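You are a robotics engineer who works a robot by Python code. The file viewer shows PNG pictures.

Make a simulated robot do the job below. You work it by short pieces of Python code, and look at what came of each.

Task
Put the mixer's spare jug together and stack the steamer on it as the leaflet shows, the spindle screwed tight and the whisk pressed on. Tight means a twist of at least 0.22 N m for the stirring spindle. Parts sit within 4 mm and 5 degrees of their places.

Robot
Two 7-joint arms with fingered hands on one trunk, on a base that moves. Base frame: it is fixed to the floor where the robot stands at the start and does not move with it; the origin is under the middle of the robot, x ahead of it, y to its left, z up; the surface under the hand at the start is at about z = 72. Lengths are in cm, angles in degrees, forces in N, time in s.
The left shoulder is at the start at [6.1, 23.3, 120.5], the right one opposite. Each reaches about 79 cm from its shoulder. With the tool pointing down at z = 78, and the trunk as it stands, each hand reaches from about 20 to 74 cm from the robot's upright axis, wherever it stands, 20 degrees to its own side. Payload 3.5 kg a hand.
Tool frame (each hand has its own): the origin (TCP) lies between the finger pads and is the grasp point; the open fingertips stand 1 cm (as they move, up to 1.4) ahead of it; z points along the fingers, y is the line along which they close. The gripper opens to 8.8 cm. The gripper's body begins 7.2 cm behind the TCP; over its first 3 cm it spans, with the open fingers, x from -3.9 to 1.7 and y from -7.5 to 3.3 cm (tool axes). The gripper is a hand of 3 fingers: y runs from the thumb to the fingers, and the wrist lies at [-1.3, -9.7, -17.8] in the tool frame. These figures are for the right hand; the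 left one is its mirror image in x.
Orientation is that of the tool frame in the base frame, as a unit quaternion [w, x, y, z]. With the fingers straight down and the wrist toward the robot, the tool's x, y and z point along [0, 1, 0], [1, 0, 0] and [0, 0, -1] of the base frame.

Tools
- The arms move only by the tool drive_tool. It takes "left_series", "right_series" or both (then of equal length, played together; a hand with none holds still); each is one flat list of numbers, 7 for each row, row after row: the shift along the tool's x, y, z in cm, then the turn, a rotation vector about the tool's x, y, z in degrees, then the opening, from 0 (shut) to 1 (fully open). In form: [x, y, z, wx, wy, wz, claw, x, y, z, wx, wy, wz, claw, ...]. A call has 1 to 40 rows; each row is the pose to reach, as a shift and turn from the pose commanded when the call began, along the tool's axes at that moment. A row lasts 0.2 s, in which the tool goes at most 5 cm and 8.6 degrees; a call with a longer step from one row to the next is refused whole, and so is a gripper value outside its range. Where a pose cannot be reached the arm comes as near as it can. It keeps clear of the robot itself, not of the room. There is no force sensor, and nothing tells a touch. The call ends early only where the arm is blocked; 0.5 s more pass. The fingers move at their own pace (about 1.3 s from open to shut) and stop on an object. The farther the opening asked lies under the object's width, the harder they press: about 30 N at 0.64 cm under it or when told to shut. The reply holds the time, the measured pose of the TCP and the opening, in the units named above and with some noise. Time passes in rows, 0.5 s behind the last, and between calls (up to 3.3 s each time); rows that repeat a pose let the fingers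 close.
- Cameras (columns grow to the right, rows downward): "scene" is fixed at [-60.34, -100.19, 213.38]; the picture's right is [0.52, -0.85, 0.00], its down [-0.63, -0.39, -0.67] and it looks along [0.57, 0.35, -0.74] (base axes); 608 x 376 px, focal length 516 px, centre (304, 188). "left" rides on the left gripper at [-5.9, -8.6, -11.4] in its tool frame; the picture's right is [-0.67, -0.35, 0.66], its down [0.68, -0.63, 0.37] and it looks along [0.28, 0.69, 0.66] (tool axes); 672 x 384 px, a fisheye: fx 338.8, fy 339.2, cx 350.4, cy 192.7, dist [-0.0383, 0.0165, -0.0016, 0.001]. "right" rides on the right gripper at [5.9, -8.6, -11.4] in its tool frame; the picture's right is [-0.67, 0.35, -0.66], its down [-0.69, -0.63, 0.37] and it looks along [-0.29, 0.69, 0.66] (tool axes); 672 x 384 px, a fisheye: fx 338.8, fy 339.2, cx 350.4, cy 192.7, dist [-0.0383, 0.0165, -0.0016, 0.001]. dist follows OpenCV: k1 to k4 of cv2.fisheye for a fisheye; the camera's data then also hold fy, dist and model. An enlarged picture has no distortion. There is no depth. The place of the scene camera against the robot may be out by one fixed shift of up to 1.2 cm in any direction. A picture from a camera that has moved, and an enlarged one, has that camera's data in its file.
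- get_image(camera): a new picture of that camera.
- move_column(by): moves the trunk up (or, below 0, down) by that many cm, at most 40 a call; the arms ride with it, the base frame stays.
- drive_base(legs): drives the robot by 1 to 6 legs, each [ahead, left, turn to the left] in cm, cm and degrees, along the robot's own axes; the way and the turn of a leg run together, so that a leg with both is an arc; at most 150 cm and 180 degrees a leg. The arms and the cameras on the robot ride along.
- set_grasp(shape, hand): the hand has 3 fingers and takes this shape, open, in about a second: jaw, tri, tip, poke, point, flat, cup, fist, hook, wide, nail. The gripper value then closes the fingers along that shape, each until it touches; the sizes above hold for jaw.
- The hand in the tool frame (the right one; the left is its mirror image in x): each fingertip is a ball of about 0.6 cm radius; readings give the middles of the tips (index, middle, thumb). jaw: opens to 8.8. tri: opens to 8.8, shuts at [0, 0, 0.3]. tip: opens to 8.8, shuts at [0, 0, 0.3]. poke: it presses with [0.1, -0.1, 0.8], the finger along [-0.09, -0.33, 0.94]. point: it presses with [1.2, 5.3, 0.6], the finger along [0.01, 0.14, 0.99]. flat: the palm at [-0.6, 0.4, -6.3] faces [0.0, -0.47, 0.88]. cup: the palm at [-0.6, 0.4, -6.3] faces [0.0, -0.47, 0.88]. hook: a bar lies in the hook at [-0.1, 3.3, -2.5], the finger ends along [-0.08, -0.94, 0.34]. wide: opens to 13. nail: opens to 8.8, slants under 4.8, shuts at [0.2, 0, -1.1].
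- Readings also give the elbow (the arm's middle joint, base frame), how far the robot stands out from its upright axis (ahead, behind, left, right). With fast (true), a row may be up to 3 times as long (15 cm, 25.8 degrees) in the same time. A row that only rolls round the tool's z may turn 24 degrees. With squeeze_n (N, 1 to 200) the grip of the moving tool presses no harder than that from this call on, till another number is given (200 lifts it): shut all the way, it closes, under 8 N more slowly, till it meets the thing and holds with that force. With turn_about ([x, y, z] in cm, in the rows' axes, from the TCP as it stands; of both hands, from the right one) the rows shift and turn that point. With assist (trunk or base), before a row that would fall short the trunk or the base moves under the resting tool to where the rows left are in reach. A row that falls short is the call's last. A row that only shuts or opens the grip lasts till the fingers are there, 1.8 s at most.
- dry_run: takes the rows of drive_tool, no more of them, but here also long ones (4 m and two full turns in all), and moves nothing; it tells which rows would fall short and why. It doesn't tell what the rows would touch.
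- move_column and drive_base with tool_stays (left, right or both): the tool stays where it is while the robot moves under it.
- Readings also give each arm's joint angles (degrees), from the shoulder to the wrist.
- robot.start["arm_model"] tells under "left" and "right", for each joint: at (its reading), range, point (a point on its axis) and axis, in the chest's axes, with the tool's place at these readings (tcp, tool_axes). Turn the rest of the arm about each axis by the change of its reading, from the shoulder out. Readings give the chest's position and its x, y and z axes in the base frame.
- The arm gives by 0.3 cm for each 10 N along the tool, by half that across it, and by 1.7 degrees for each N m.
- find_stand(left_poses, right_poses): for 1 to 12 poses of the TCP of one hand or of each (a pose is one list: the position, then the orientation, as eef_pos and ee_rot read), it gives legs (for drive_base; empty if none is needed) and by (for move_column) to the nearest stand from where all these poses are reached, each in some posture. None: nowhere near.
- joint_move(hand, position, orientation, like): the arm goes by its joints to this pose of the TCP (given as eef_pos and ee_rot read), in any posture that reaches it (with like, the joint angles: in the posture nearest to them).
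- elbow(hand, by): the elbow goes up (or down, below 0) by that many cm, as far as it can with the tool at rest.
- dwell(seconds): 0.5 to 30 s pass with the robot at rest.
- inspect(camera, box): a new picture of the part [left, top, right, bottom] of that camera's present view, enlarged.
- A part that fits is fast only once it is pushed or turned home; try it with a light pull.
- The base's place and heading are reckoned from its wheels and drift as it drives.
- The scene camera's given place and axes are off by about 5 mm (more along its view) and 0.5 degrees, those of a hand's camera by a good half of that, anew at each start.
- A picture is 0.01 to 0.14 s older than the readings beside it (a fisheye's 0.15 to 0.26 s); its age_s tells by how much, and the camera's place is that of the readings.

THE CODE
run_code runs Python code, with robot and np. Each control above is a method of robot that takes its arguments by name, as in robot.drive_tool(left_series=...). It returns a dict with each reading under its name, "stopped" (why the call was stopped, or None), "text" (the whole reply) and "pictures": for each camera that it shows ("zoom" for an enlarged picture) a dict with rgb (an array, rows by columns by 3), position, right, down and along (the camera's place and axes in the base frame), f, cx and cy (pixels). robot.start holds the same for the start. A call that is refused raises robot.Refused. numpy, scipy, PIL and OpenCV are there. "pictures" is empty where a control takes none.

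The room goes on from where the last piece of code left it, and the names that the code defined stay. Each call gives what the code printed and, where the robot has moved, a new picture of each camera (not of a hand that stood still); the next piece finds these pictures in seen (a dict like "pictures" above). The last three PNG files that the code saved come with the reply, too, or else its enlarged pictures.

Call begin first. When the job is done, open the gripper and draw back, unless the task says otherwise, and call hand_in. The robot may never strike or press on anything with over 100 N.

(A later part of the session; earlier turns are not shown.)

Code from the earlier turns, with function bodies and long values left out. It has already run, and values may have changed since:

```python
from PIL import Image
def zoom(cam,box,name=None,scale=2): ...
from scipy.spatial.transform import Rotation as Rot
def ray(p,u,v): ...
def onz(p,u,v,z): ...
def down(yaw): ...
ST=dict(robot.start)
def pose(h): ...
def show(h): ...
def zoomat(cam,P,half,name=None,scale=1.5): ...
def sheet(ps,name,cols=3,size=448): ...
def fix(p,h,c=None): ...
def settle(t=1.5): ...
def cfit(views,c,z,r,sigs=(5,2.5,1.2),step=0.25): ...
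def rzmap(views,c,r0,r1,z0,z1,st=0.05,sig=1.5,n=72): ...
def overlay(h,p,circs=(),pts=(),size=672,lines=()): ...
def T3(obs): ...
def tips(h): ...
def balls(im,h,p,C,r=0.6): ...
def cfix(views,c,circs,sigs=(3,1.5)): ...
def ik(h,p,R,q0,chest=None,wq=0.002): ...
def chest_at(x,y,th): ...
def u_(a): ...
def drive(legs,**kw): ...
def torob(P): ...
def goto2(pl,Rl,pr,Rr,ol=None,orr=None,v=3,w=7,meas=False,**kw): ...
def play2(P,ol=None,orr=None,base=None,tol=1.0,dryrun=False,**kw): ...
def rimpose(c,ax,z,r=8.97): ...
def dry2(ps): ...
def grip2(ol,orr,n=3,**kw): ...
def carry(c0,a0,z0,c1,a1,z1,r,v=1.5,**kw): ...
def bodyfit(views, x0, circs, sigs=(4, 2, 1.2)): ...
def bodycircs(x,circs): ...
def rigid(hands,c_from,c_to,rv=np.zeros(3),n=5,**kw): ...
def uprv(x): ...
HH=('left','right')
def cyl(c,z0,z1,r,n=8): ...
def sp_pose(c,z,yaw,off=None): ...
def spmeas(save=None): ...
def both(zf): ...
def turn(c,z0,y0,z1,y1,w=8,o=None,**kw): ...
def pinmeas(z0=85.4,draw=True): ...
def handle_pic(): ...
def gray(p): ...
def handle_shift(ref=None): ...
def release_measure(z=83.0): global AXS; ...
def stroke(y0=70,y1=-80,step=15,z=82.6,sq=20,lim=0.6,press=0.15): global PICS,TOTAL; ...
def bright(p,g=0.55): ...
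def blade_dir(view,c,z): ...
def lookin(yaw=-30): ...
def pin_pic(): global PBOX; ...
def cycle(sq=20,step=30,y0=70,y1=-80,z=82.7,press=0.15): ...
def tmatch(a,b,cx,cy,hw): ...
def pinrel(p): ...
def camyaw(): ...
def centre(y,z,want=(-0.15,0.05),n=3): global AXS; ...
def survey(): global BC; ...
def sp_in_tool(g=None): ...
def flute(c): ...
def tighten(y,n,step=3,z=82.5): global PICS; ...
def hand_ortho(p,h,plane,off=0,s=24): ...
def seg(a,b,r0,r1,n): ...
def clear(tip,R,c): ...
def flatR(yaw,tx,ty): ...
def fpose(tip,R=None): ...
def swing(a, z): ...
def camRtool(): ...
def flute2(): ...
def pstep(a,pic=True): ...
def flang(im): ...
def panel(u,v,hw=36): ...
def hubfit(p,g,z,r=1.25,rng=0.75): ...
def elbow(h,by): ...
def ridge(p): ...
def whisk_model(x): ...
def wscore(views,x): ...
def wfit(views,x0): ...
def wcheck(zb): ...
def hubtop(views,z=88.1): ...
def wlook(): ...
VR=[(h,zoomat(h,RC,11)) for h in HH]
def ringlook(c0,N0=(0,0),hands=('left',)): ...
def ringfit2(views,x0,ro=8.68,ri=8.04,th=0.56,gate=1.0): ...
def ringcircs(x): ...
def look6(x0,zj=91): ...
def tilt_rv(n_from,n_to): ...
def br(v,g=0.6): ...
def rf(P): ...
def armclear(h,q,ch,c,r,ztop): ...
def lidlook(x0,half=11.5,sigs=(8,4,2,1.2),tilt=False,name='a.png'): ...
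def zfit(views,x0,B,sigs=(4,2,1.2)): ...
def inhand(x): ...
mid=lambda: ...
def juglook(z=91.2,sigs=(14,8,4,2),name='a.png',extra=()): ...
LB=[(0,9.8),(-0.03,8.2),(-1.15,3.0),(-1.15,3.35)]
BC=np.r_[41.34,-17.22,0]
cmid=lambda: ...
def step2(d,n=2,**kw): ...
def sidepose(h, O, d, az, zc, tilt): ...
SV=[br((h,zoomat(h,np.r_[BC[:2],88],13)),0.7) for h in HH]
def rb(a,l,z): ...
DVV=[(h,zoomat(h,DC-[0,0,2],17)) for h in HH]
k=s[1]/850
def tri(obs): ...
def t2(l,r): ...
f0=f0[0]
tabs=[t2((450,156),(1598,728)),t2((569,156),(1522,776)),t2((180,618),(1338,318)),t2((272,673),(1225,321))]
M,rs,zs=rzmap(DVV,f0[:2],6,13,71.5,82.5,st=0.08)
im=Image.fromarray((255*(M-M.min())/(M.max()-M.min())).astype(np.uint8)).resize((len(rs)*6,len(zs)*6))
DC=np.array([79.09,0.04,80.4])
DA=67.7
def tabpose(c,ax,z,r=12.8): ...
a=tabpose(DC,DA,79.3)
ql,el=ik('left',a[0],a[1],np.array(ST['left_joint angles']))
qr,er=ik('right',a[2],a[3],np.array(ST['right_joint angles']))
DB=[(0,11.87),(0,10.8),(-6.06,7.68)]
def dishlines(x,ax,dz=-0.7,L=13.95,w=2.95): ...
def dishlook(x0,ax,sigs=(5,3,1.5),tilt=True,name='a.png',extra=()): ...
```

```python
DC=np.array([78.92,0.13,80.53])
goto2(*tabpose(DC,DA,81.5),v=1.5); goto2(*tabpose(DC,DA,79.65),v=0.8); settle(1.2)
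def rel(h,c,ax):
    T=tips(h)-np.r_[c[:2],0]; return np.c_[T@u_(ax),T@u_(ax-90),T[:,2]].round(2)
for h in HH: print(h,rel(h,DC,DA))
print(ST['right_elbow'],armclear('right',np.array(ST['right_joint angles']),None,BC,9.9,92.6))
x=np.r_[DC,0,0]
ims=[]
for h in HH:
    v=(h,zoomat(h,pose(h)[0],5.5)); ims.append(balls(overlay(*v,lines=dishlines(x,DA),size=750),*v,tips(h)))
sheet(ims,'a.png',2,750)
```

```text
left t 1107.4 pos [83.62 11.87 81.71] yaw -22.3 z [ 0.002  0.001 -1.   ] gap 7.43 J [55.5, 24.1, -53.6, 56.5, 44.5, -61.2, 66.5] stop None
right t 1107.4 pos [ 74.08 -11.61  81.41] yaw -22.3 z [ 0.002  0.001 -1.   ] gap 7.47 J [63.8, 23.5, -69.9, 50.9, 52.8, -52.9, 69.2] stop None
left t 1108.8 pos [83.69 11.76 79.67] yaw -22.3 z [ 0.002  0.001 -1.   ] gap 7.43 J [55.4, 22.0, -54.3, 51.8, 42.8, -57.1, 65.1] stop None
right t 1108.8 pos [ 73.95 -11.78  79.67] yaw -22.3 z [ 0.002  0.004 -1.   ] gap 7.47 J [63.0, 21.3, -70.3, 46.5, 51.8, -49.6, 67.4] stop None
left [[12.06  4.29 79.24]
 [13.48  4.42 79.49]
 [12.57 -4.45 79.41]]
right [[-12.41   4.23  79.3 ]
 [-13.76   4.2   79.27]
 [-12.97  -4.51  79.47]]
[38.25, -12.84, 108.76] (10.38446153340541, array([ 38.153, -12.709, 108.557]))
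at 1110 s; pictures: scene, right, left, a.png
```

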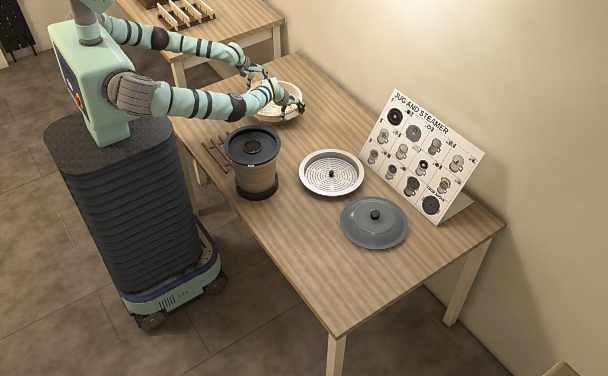

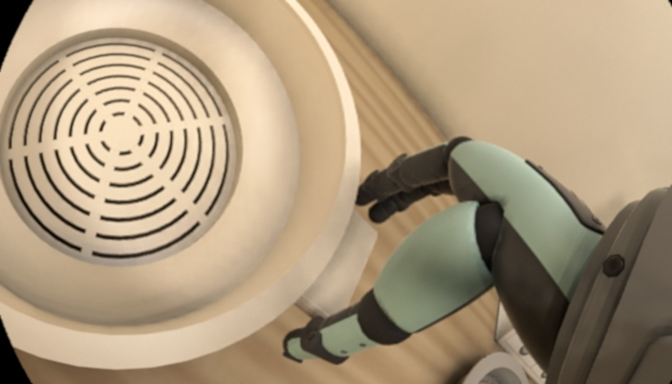

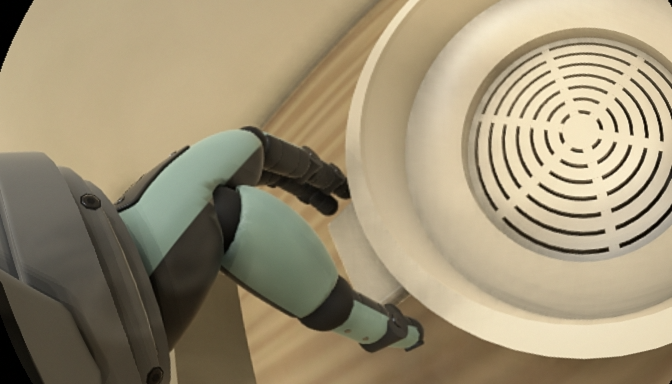

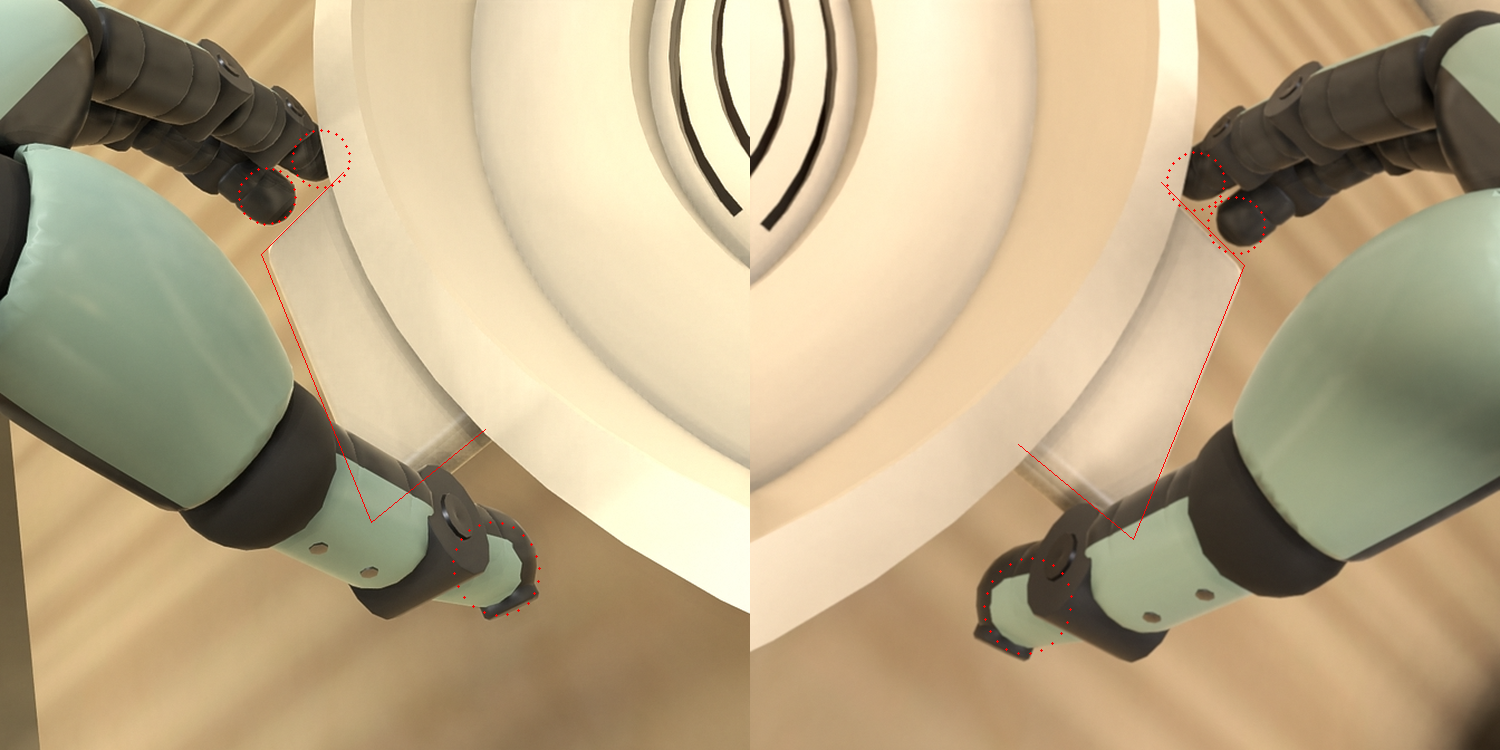

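```python
a=tabpose(DC,DA,79.6)
goto2(a[0]+0.05*u_(DA)+0.08*u_(DA-90),a[1],a[2]+0.2*u_(DA)+0.12*u_(DA-90),a[3],v=1)
grip2(0.5,0.5,5,squeeze_n=15); settle(1.0)
for h in HH: show(h); print(rel(h,DC,DA))
step2([0,0,2.5],5); settle(1.0)
for h in HH: print(rel(h,DC,DA))
x,V=dishlook(np.r_[DC+[0,0,2.5],0,0],DA)
```

```text
left t 1110.4 pos [83.82 11.86 79.73] yaw -22.3 z [ 0.002  0.001 -1.   ] gap 7.43 J [55.5, 22.0, -54.3, 51.5, 42.9, -56.9, 64.8] stop None
right t 1110.4 pos [ 74.32 -11.75  79.57] yaw -22.3 z [ 0.002  0.001 -1.   ] gap 7.47 J [63.3, 20.6, -70.3, 45.1, 52.0, -49.0, 66.7] stop None
left t 1112.8 pos [83.81 11.84 79.7 ] yaw -22.3 z [ 0.002  0.001 -1.   ] gap 5.29 J [55.4, 22.0, -54.3, 51.5, 42.8, -56.9, 64.9] stop None
right t 1112.8 pos [ 74.15 -11.65  79.55] yaw -22.3 z [ 0.003  0.002 -1.   ] gap 5.31 J [63.1, 21.0, -70.3, 46.0, 51.7, -49.4, 67.3] stop None
left t 1113.8 pos [83.81 11.84 79.7 ] yaw -22.3 z [ 0.002  0.001 -1.   ] gap 5.29 J [55.4, 22.0, -54.3, 51.5, 42.8, -56.9, 64.8] stop None
[[12.17  3.46 79.39]
 [13.6   3.68 79.37]
 [12.62 -3.34 79.58]]
right t 1113.8 pos [ 74.15 -11.67  79.55] yaw -22.3 z [ 0.002  0.004 -1.   ] gap 5.31 J [63.1, 21.0, -70.3, 46.0, 51.7, -49.4, 67.2] stop None
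[[-12.19   3.5   79.24]
 [-13.69   3.51  79.18]
 [-12.76  -3.21  79.33]]
cmd [79.06  0.21 82.1 ] mid [78.98  0.14 82.06] eL [-0.05 -0.14  0.05] eR [-0.11  0.   -0.13] gaps 5.29 5.37
[[12.19  3.45 81.81]
 [13.62  3.67 81.79]
 [12.64 -3.35 82.  ]]
[[-12.11   3.46  81.65]
 [-13.61   3.46  81.59]
 [-12.63  -3.19  81.64]]
dish [79.121  0.065 83.151  0.011  0.001] [array([79.059,  0.014, 83.168]), array([79.068,  0.172, 83.002])]
at 1116 s; pictures: scene, right, left, a.png
```

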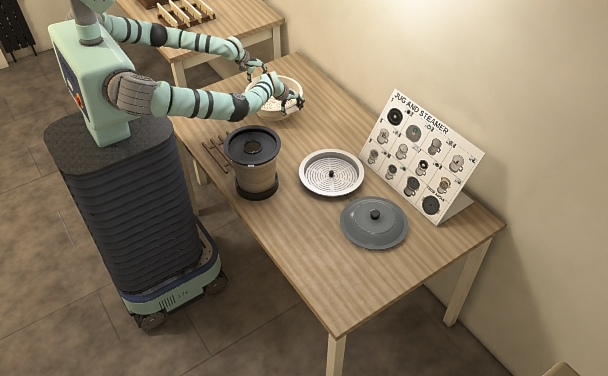

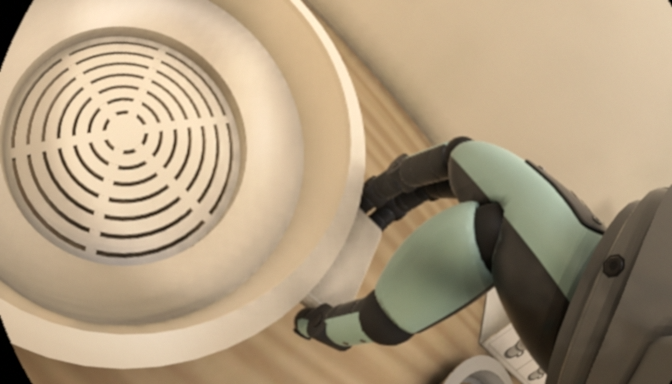

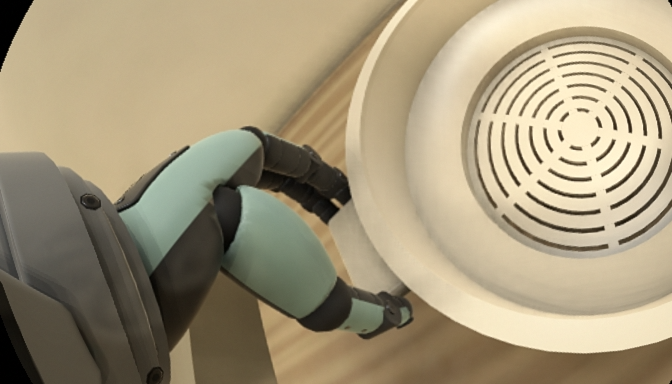

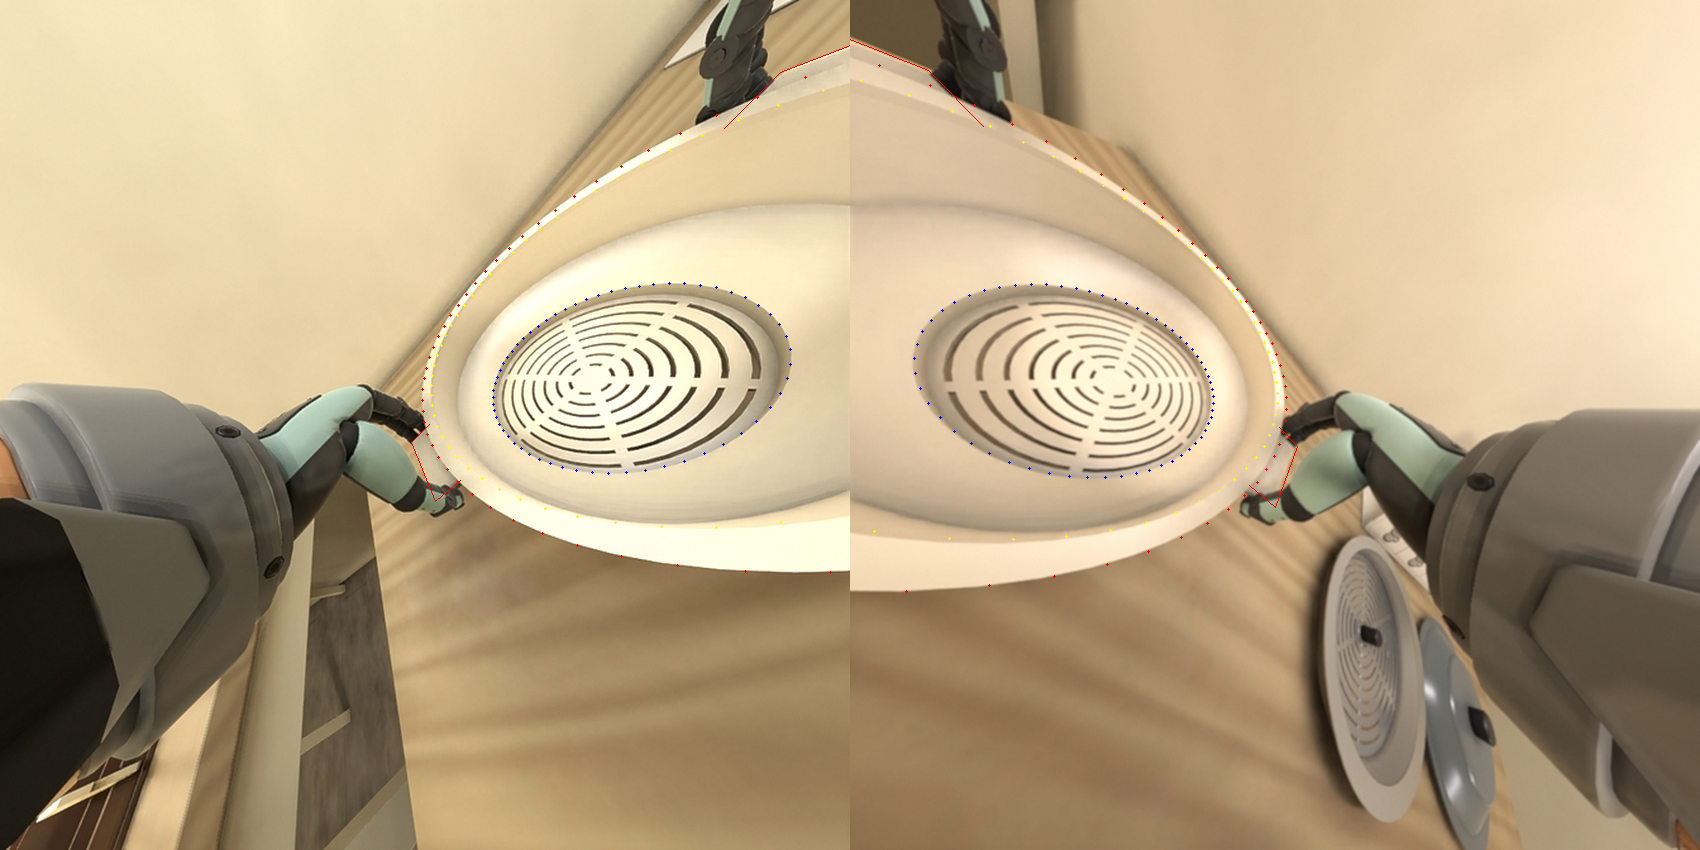

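```python
DOFF=np.array([79.07,0.09,83.1])-mid(); print(DOFF)
step2([0,0,21.5],12)
rigid(HH,cmid(),cmid()-8*u_(-23.5),n=6); settle(1.0)
SL=br(('scene',zoomat('scene',np.r_[BC[:2],88],16)),0.7)
SD=('scene',zoomat('scene',mid(),17))
sheet([overlay(*SL,[(*BC[:2],92.5,9.8)],size=800),overlay(*SD,bodycircs(np.r_[mid()+DOFF,0,0],DB[:2]),size=800)],'a.png',2,800)
```

```text
[ 0.095 -0.055  1.06 ]
cmd [ 79.06   0.21 103.6 ] mid [ 78.97   0.14 103.67] eL [-0.15 -0.11  0.14] eR [-0.03 -0.03  0.  ] gaps 5.53 5.33
left t 1120.8 pos [ 76.56  14.92 103.75] yaw -22.3 z [ 0.004  0.001 -1.   ] gap 5.48 J [61.7, 43.0, -43.9, 102.0, 75.3, -108.2, 92.6] stop None
right t 1120.8 pos [ 66.78  -8.39 103.56] yaw -22.3 z [ 0.002  0.001 -1.   ] gap 5.21 J [75.0, 47.5, -62.6, 99.5, 77.8, -93.3, 94.8] stop None
at 1122 s; pictures: scene, right, left, a.png
```

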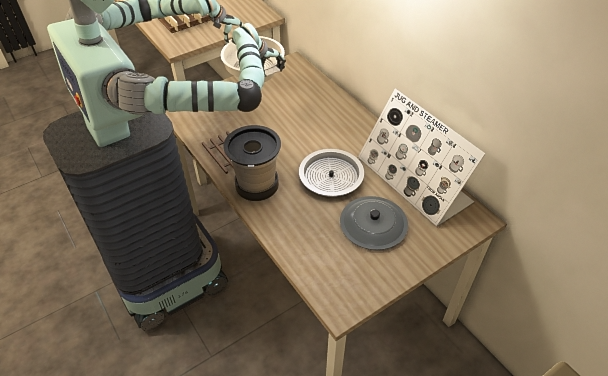

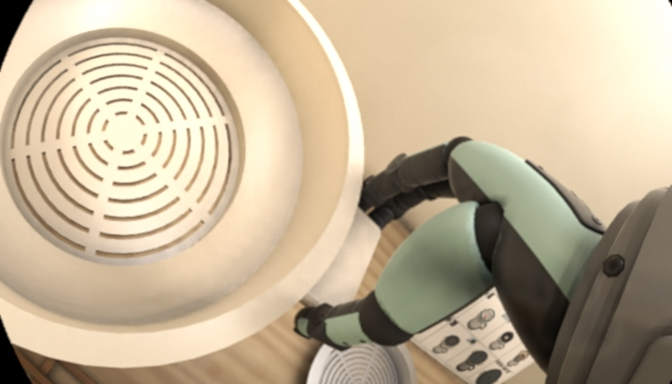

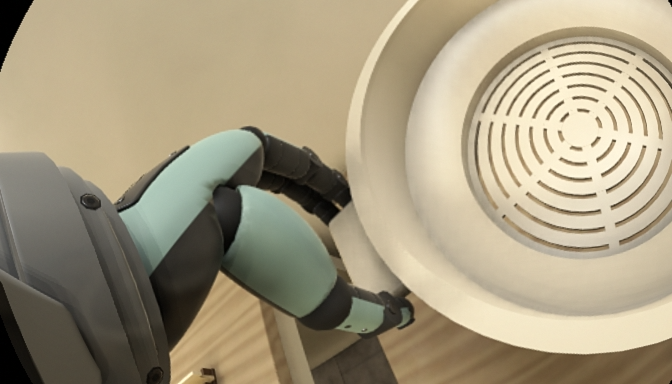

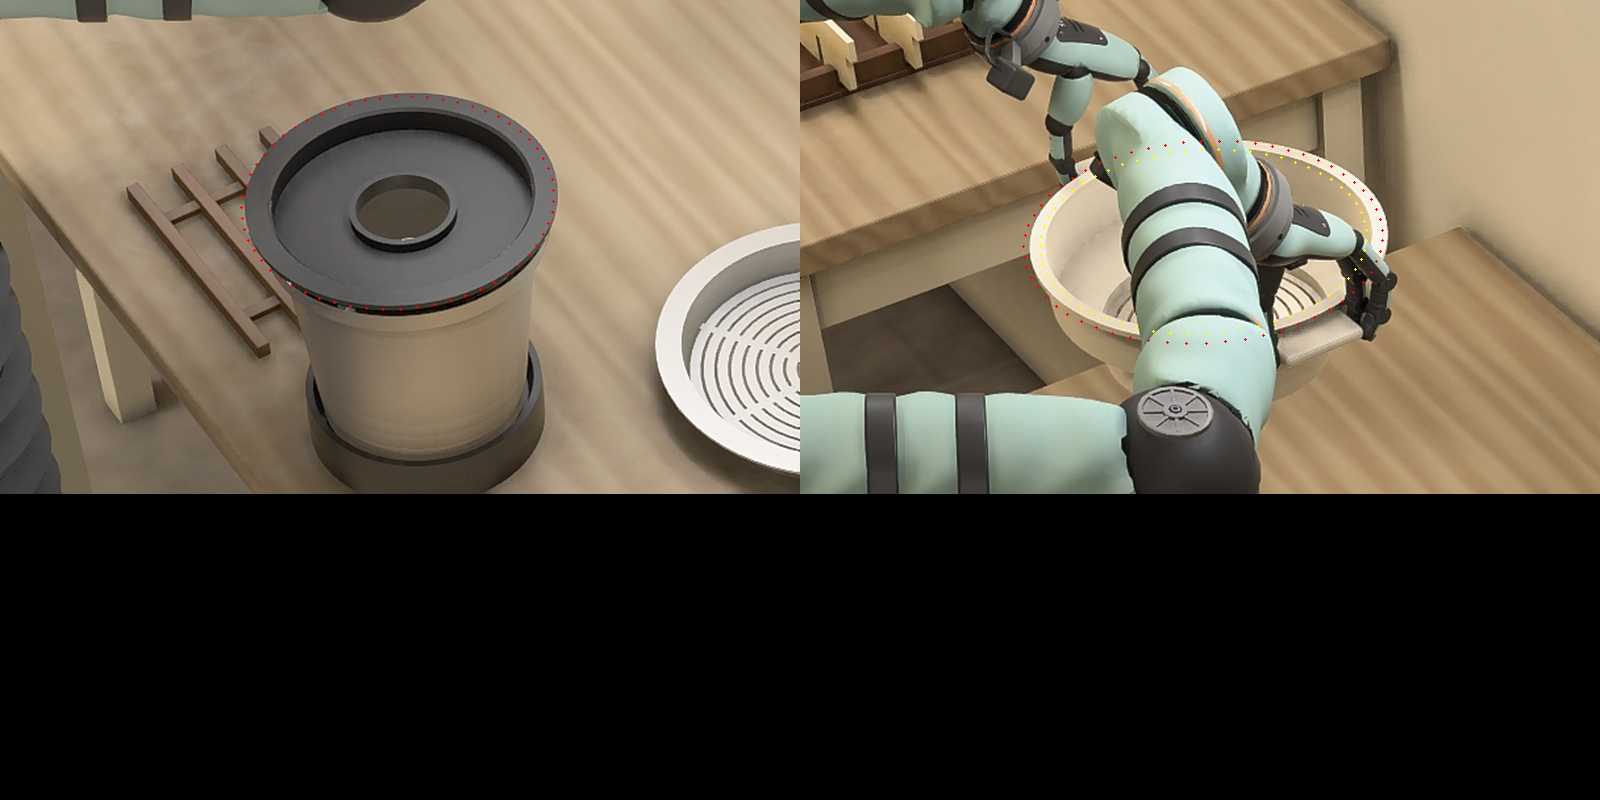

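```python
SL=br(('scene',zoomat('scene',np.r_[BC[:2],92],11)),0.7)
LCs=cfix([SL],BC,[(92.5+dz,r) for dz,r in LB],sigs=(6,3,1.5,1)); print('lid in scene',LCs)
dz=mid()+DOFF
ds=cfix([SD],dz,[(dz[2],11.87),(dz[2],10.8)],sigs=(6,3,1.5,1)); print('dish scene',ds,'odo',dz,'diff',ds-dz[:2])
drive([[-8,0,0],[0,-31,0]]); settle(1.0)
x0,y0,t0=ST['robot x, y, heading']; print(rf(BC),rf(mid()))
for h in HH: show(h)
```

```text
lid in scene [ 41.716 -17.209]
dish scene [72.181  3.04 ] odo [ 71.79    3.19  104.705] diff [ 0.391 -0.15 ]
robot [0.68, -0.21, -23.3] L [57.01, -9.65, 103.7] R [47.42, -33.28, 103.48] [62.0, 26.0, 45.1, 44.4]
[44.1  0.4] [55.8  1.2]
left t 1126.0 pos [ 57.12  -9.39 103.68] yaw -21.9 z [ 0.002  0.001 -1.   ] gap 5.43 J [61.8, 43.0, -44.0, 101.9, 75.4, -108.3, 92.7] stop None
right t 1126.0 pos [ 47.66 -32.99 103.6 ] yaw -21.9 z [-0.001  0.002 -1.   ] gap 5.44 J [75.1, 47.4, -62.6, 99.4, 78.0, -93.4, 94.5] stop None
at 1126 s; pictures: scene, right, left, 1753_zoom.png
```

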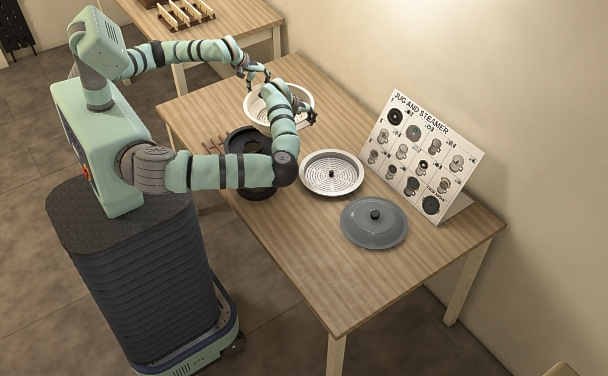

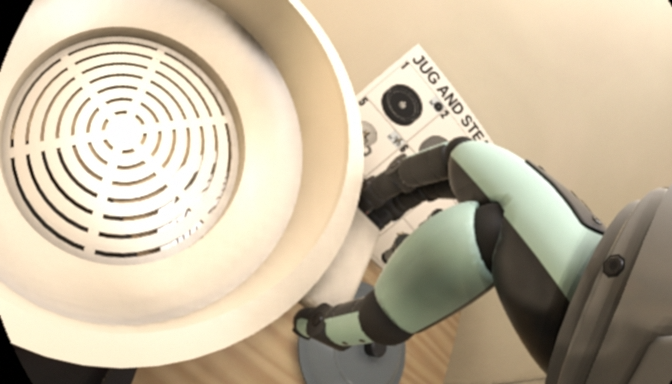

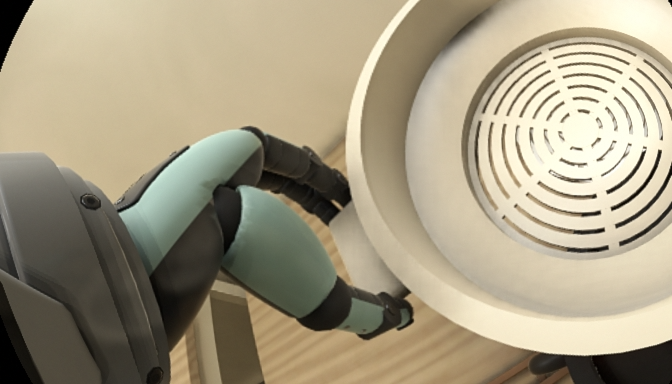

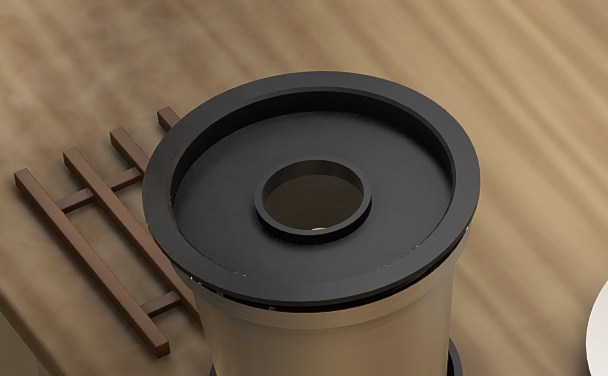

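```python
AV=[br(('left',zoom('left',[500,290,672,384],None)),0.6),br(('right',zoom('right',[0,290,172,384],None)),0.6)]
SD=('scene',zoomat('scene',mid(),15))
dz=mid()+DOFF
ds=cfix([SD],dz+[0.4,-0.15,0],[(dz[2],11.87),(dz[2],10.8)],sigs=(6,3,1.5,1)); print('dish scene',ds,'odo',dz,'diff',ds-dz[:2])
ce=LCs-(ds-dz[:2]); print('lid by scene',ce)
ca=cfix(AV,ce,[(92.5,9.8),(92.47,8.2)],sigs=(8,4,2)); print('lid by arcs',ca)
sheet([overlay(*v_,[(*ca,92.5,9.8),(*ca,92.47,8.2),(*ce,92.5,9.8)],size=800,lines=[[np.r_[ca,87.4]+r*u_(50.5) for r in(8,13)]]) for v_ in AV]+[overlay(*SD,[(*ds,dz[2],11.87),(*ds,dz[2],10.8)],size=800)],'a.png',2,800)
```

```text
dish scene [ 52.208 -21.741] odo [ 52.485 -21.245 104.7  ] diff [-0.277 -0.496]
lid by scene [ 41.994 -16.713]
lid by arcs [ 41.924 -16.908]
at 1126 s; pictures: a.png
```

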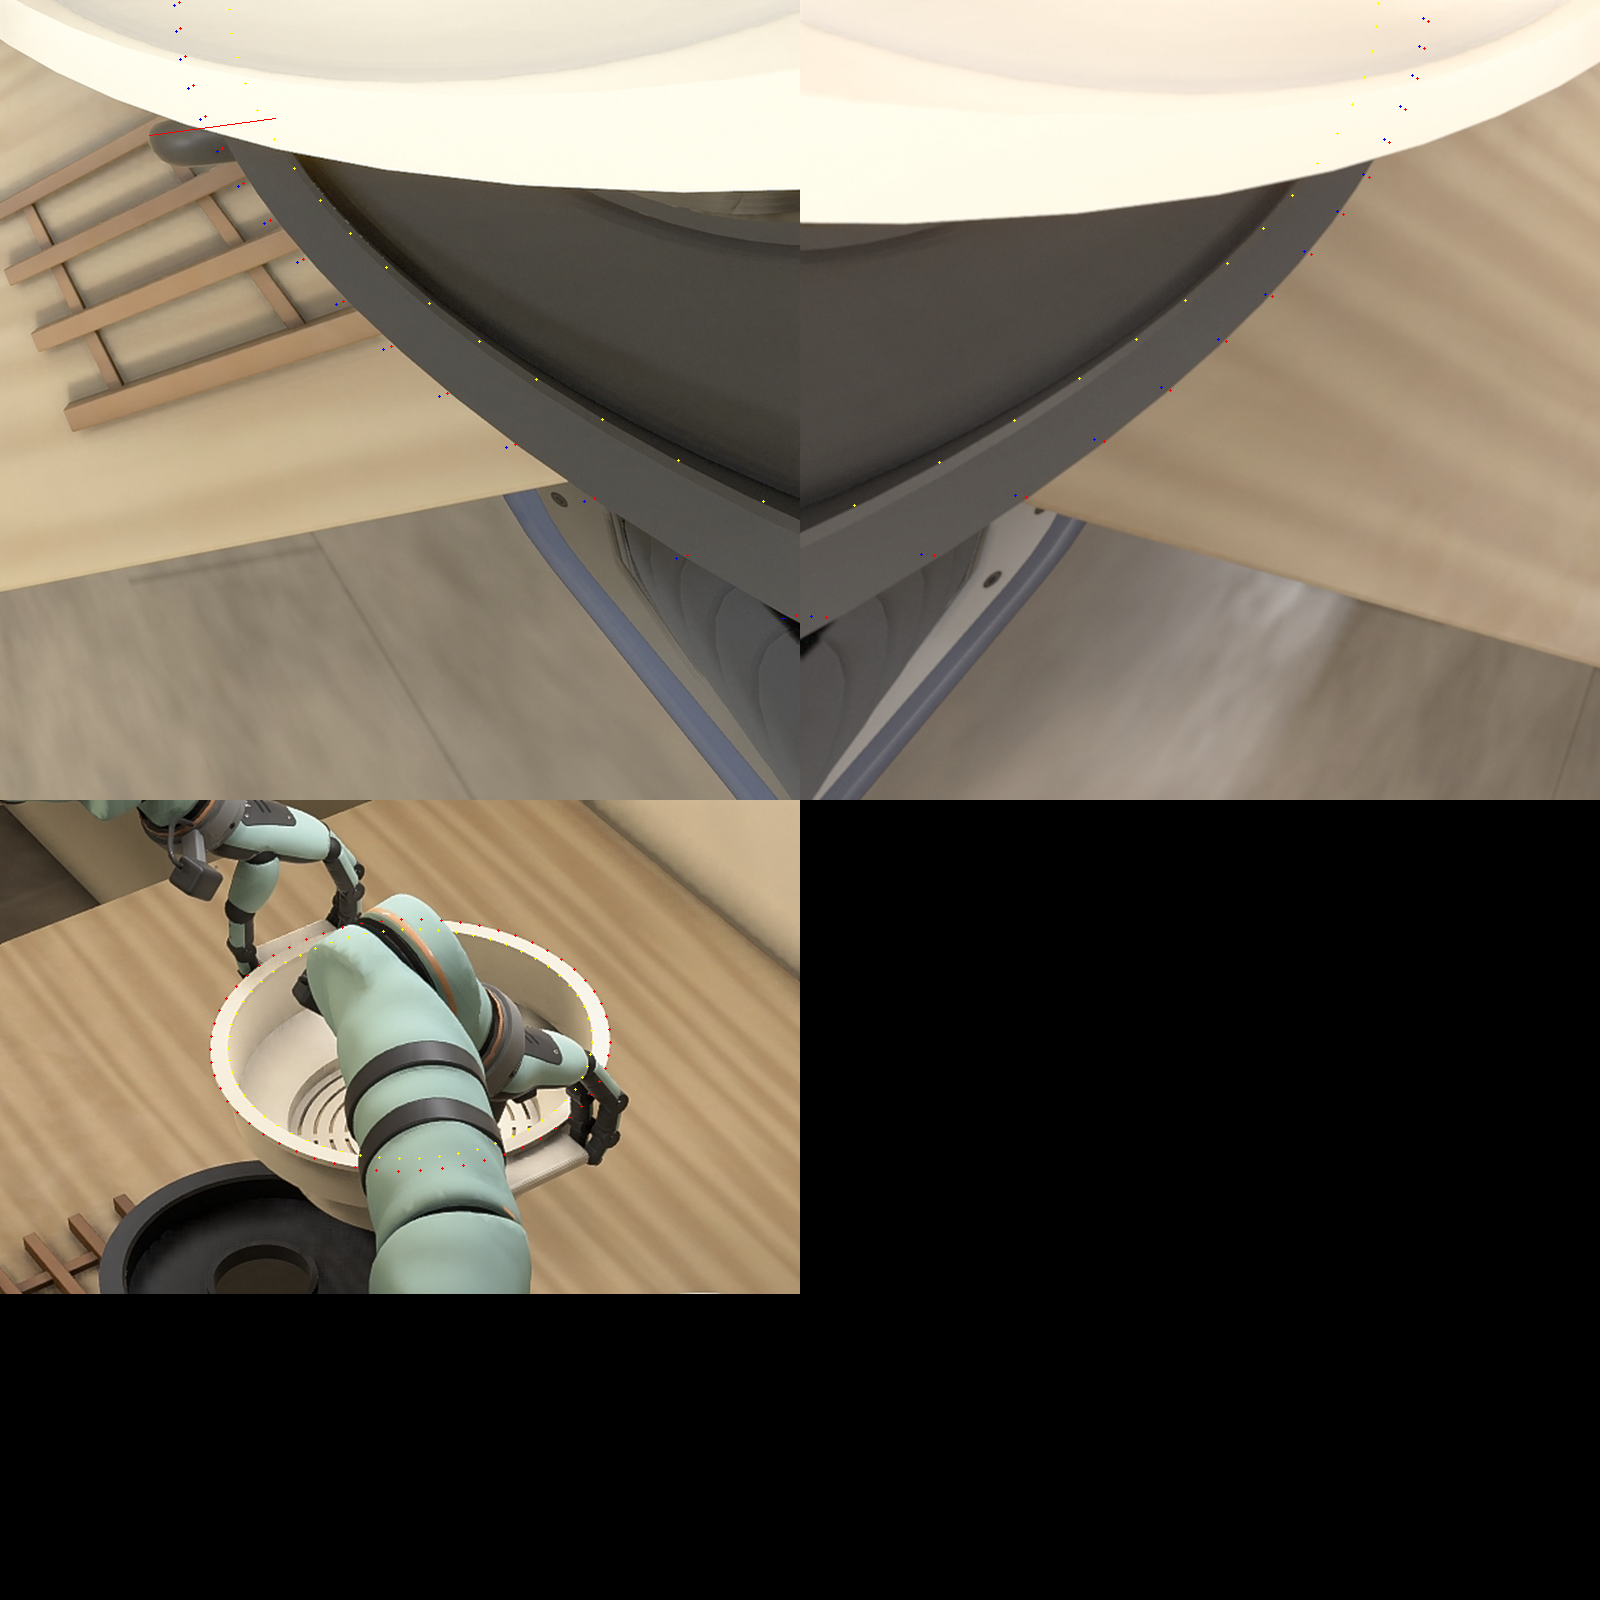

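```python
BC=np.array([41.95,-16.88,0])
rigid(HH,cmid(),cmid()+4*u_(-23.3)+2*u_(66.7),n=4); settle(1.5)
AV=[br(('left',zoom('left',[500,290,672,384],None)),0.6),br(('right',zoom('right',[0,290,172,384],None)),0.6)]
zf=zfit(AV,np.r_[BC[:2],92.5],LB,sigs=(5,3,1.5)); print(zf)
hv=br(('left',zoomat('left',np.r_[BC[:2],86]+11.5*u_(51),4)),0.6)
L=[[np.r_[zf[:2],87.4]+r*u_(a_) for r in(8,13.5)] for a_ in(46,51,56)]
sheet([overlay(*v_,bodycircs(np.r_[zf,0,0],LB),size=650,lines=L) for v_ in AV+[hv]],'a.png',3,650)
```

```text
left t 1127.7 pos [ 61.64  -9.4  103.71] yaw -21.9 z [ 0.002  0.001 -1.   ] gap 5.43 J [63.4, 41.7, -42.5, 91.6, 72.9, -101.4, 82.3] stop None
right t 1127.7 pos [ 52.   -32.83 103.56] yaw -21.9 z [-0.001  0.002 -1.   ] gap 5.47 J [77.6, 40.5, -62.4, 86.5, 76.7, -90.0, 87.8] stop None
[ 41.351 -16.895  91.139]
at 1129 s; pictures: scene, right, left, a.png
```

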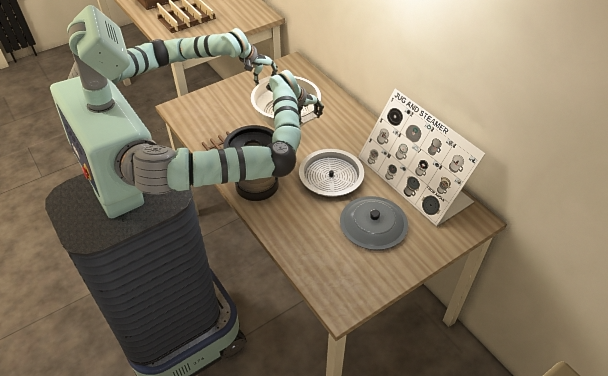

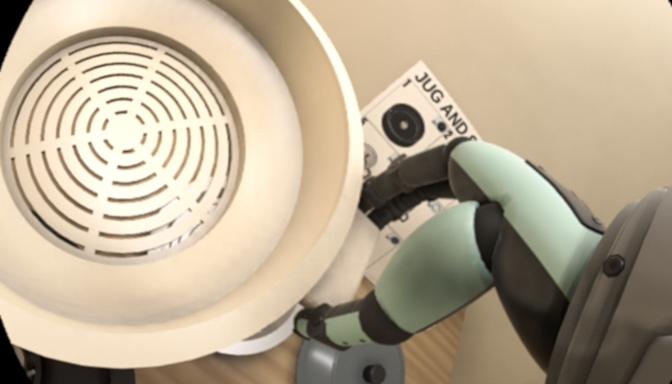

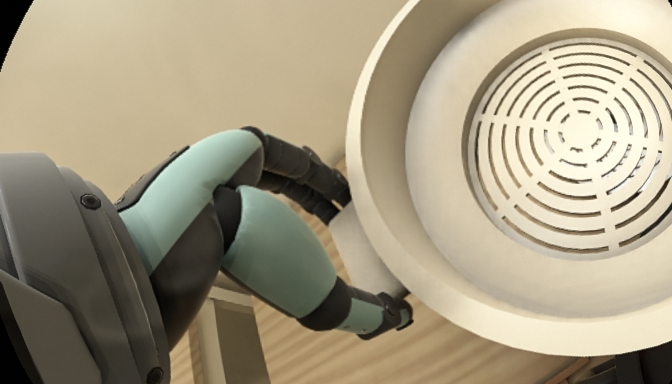

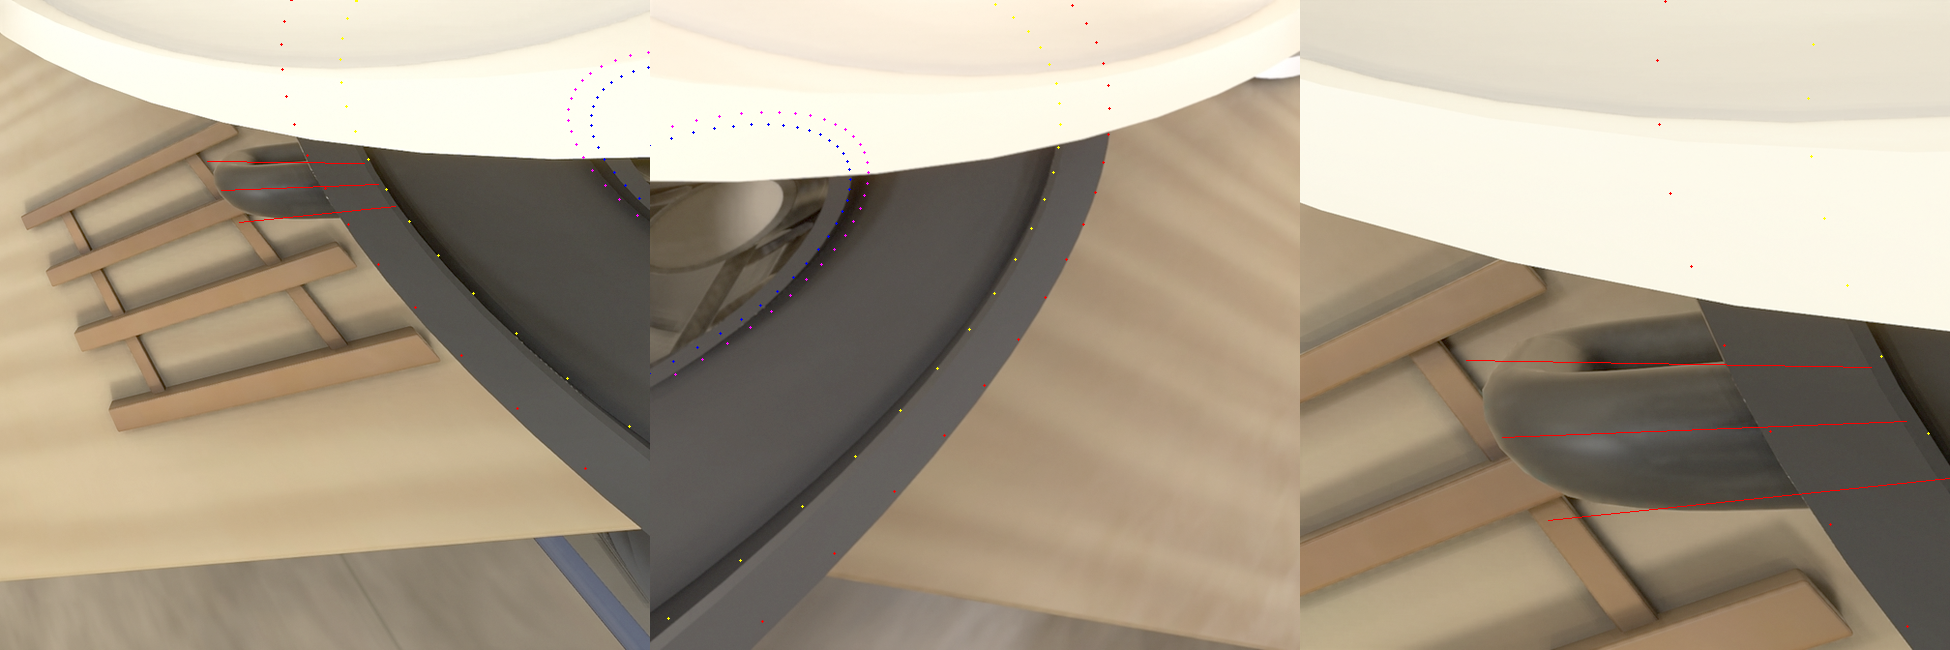

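```python
ca=cfix(AV,BC,[(92.45+dz_,r) for dz_,r in LB],sigs=(6,3,1.5)); print(ca)
L=[[np.r_[ca,87.4]+r*u_(a_) for r in(8,13.5)] for a_ in(46,51,56)]
c0=np.array([41.34,-17.22])
L2=[[np.r_[c0,z_]+r*u_(a_) for r,z_ in[(8.3,87.4),(11,87.4),(12.7,86),(12.4,81),(10,79.3),(7.3,79.3)]] for a_ in(47,51,55)]
SD=('scene',zoomat('scene',mid(),15)); dz=mid()+DOFF
ds=cfix([SD],dz+[-0.3,-0.5,0],[(dz[2],11.87),(dz[2],10.8)],sigs=(6,3,1.5,1)); print('lid by scene',LCs-(ds-dz[:2]))
sheet([overlay(*v_,bodycircs(np.r_[ca,92.45,0,0],LB),size=700,lines=L) for v_ in AV+[hv]]+[overlay(*SV[0],lines=L2,size=700)],'a.png',2,700)
```

```text
[ 41.947 -16.955]
lid by scene [ 41.906 -16.729]
at 1129 s; pictures: a.png
```

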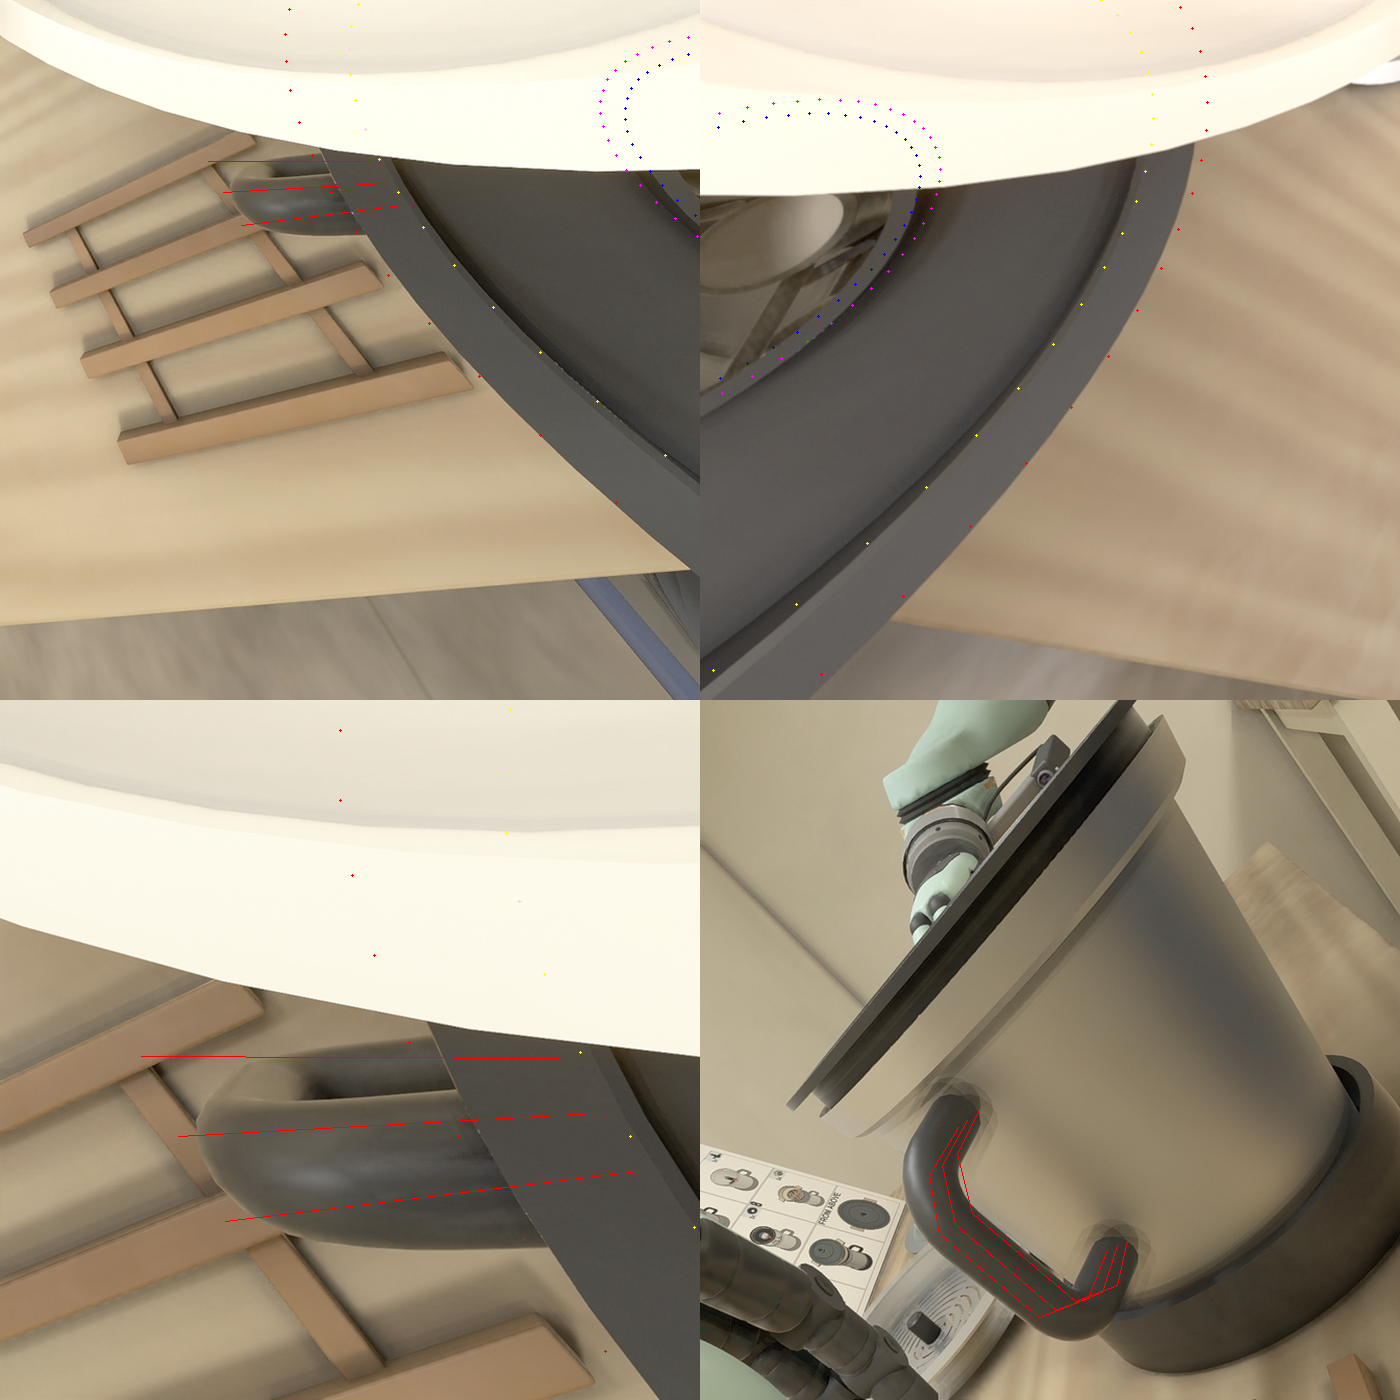

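```python
def dirz(v,a,b,z,S):
    k=v[1]['rgb'].shape[1]/S; q=fix(v[1],v[0])
    A=onz(q,a[0]*k,a[1]*k,z); B=onz(q,b[0]*k,b[1]*k,z); d=B-A; return round(np.degrees(np.arctan2(d[1],d[0]))%180,1),A.round(1),B.round(1)
print('table L',dirz(AV[0],(0,625),(688,570),71.7,700))
print('table R',dirz(AV[1],(880-700,621),(1380-700,697),71.7,700))
print('slat',dirz(AV[0],(118,440),(446,352),73.22,700))
print('earlier slat',dirz(VR[0],(251,693),(617,205),73.22,780))
# lower bar and upper bar of the handle
q=fix(hv[1],'left'); k=672/700
for (u,v_),z in[((400,1172-700),87.6),((300,1168-700),87.4),((400,1068-700),79.3)]:
    P=onz(q,u*k,v_*k,z); d=P[:2]-ca; print(z,np.degrees(np.arctan2(d[1],d[0])),np.linalg.norm(d))
```

```text
table L (66.9, array([48.6, 31.3, 71.7]), array([34. , -2.9, 71.7]))
table R (66.7, array([ 24.8, -24.4,  71.7]), array([ 13. , -51.8,  71.7]))
slat (67.6, array([48.4, 14.1, 73.2]), array([40.8, -4.4, 73.2]))
earlier slat (66.0, array([48.9, 13.4, 73.2]), array([40.8, -4.8, 73.2]))
87.6 54.08530065036132 10.724061381283814
87.4 53.43403685851672 12.00525127615897
79.3 51.861973825240526 9.8797546091956
at 1129 s; pictures: none, as the robot has not moved
```

```python
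BC=np.array([41.93,-16.87,0])
def axis2():
    d=pose('left')[0]-pose('right')[0]; return np.degrees(np.arctan2(d[1],d[0]))
cur=mid()+DOFF; tg=np.r_[BC[:2],cur[2]]; rv=np.radians([0,0,52.5-axis2()])
rigid(HH,cur,tg,rv,n=4,dryrun=True)
print(cur,tg,np.degrees(rv))
```

```text
every row is in reach
left fingertips at the last pose, as now bent (base frame): [[51.8, -9.0, 103.4], [52.7, -7.8, 103.3], [46.9, -4.5, 103.4]]
right fingertips at the last pose, as now bent (base frame): [[37.2, -28.4, 103.1], [36.3, -29.5, 103.1], [31.5, -24.8, 103.2]]
[ 56.91  -21.165 104.695] [ 41.93  -16.87  104.695] [  0.      0.    -15.106]
at 1129 s; pictures: scene
```

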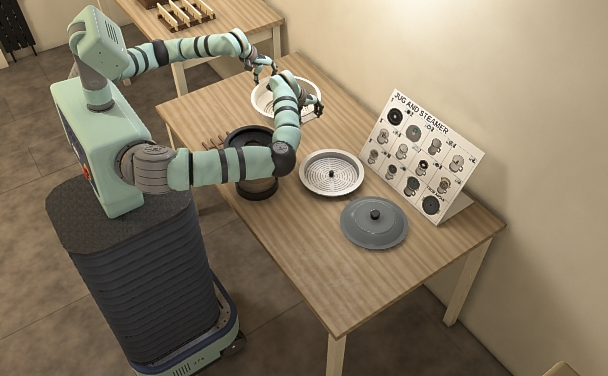

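```python
rigid(HH,cur,tg,rv,n=16); step2([0,0,-2],3); settle(1.5)
print(axis2(),mid())
x,V=dishlook(np.r_[mid()+DOFF,0,0],axis2(),sigs=(3,1.5),name='b.png')
SD=('scene',zoomat('scene',np.r_[BC[:2],97],16)); 
ds=cfix([SD],LCs,[(x[2],11.87),(x[2],10.8)],sigs=(6,3,1.5,1)); print('dish-lid by scene',ds-LCs)
sheet([overlay(*SD,[(*ds,x[2],11.87),(*ds,x[2],10.8),(*LCs,92.5,9.8)],size=1200)],'a.png',1,1200)
```

```text
left t 1132.9 pos [ 49.38  -6.63 103.69] yaw -37.0 z [ 0.004 -0.    -1.   ] gap 5.38 J [55.3, 51.4, -42.2, 121.4, 80.1, -105.1, 87.2] stop None
right t 1132.9 pos [ 34.13 -26.81 103.47] yaw -36.7 z [ 0.004  0.    -1.   ] gap 5.39 J [82.2, 52.3, -74.5, 131.4, 93.3, -121.3, 149.9] stop None
cmd [ 41.7  -16.85 101.59] mid [ 41.81 -16.61 101.64] eL [0.11 0.13 0.1 ] eR [ 0.12  0.36 -0.01] gaps 5.36 5.34
52.5501870180163 [ 41.81  -16.62  101.625]
dish [ 41.834 -16.754 102.532   0.004  -0.006] [array([ 41.827, -16.753, 102.51 ]), array([ 41.801, -16.615, 102.457])]
dish-lid by scene [0.05  0.181]
at 1135 s; pictures: scene, right, left, b.png, a.png
```

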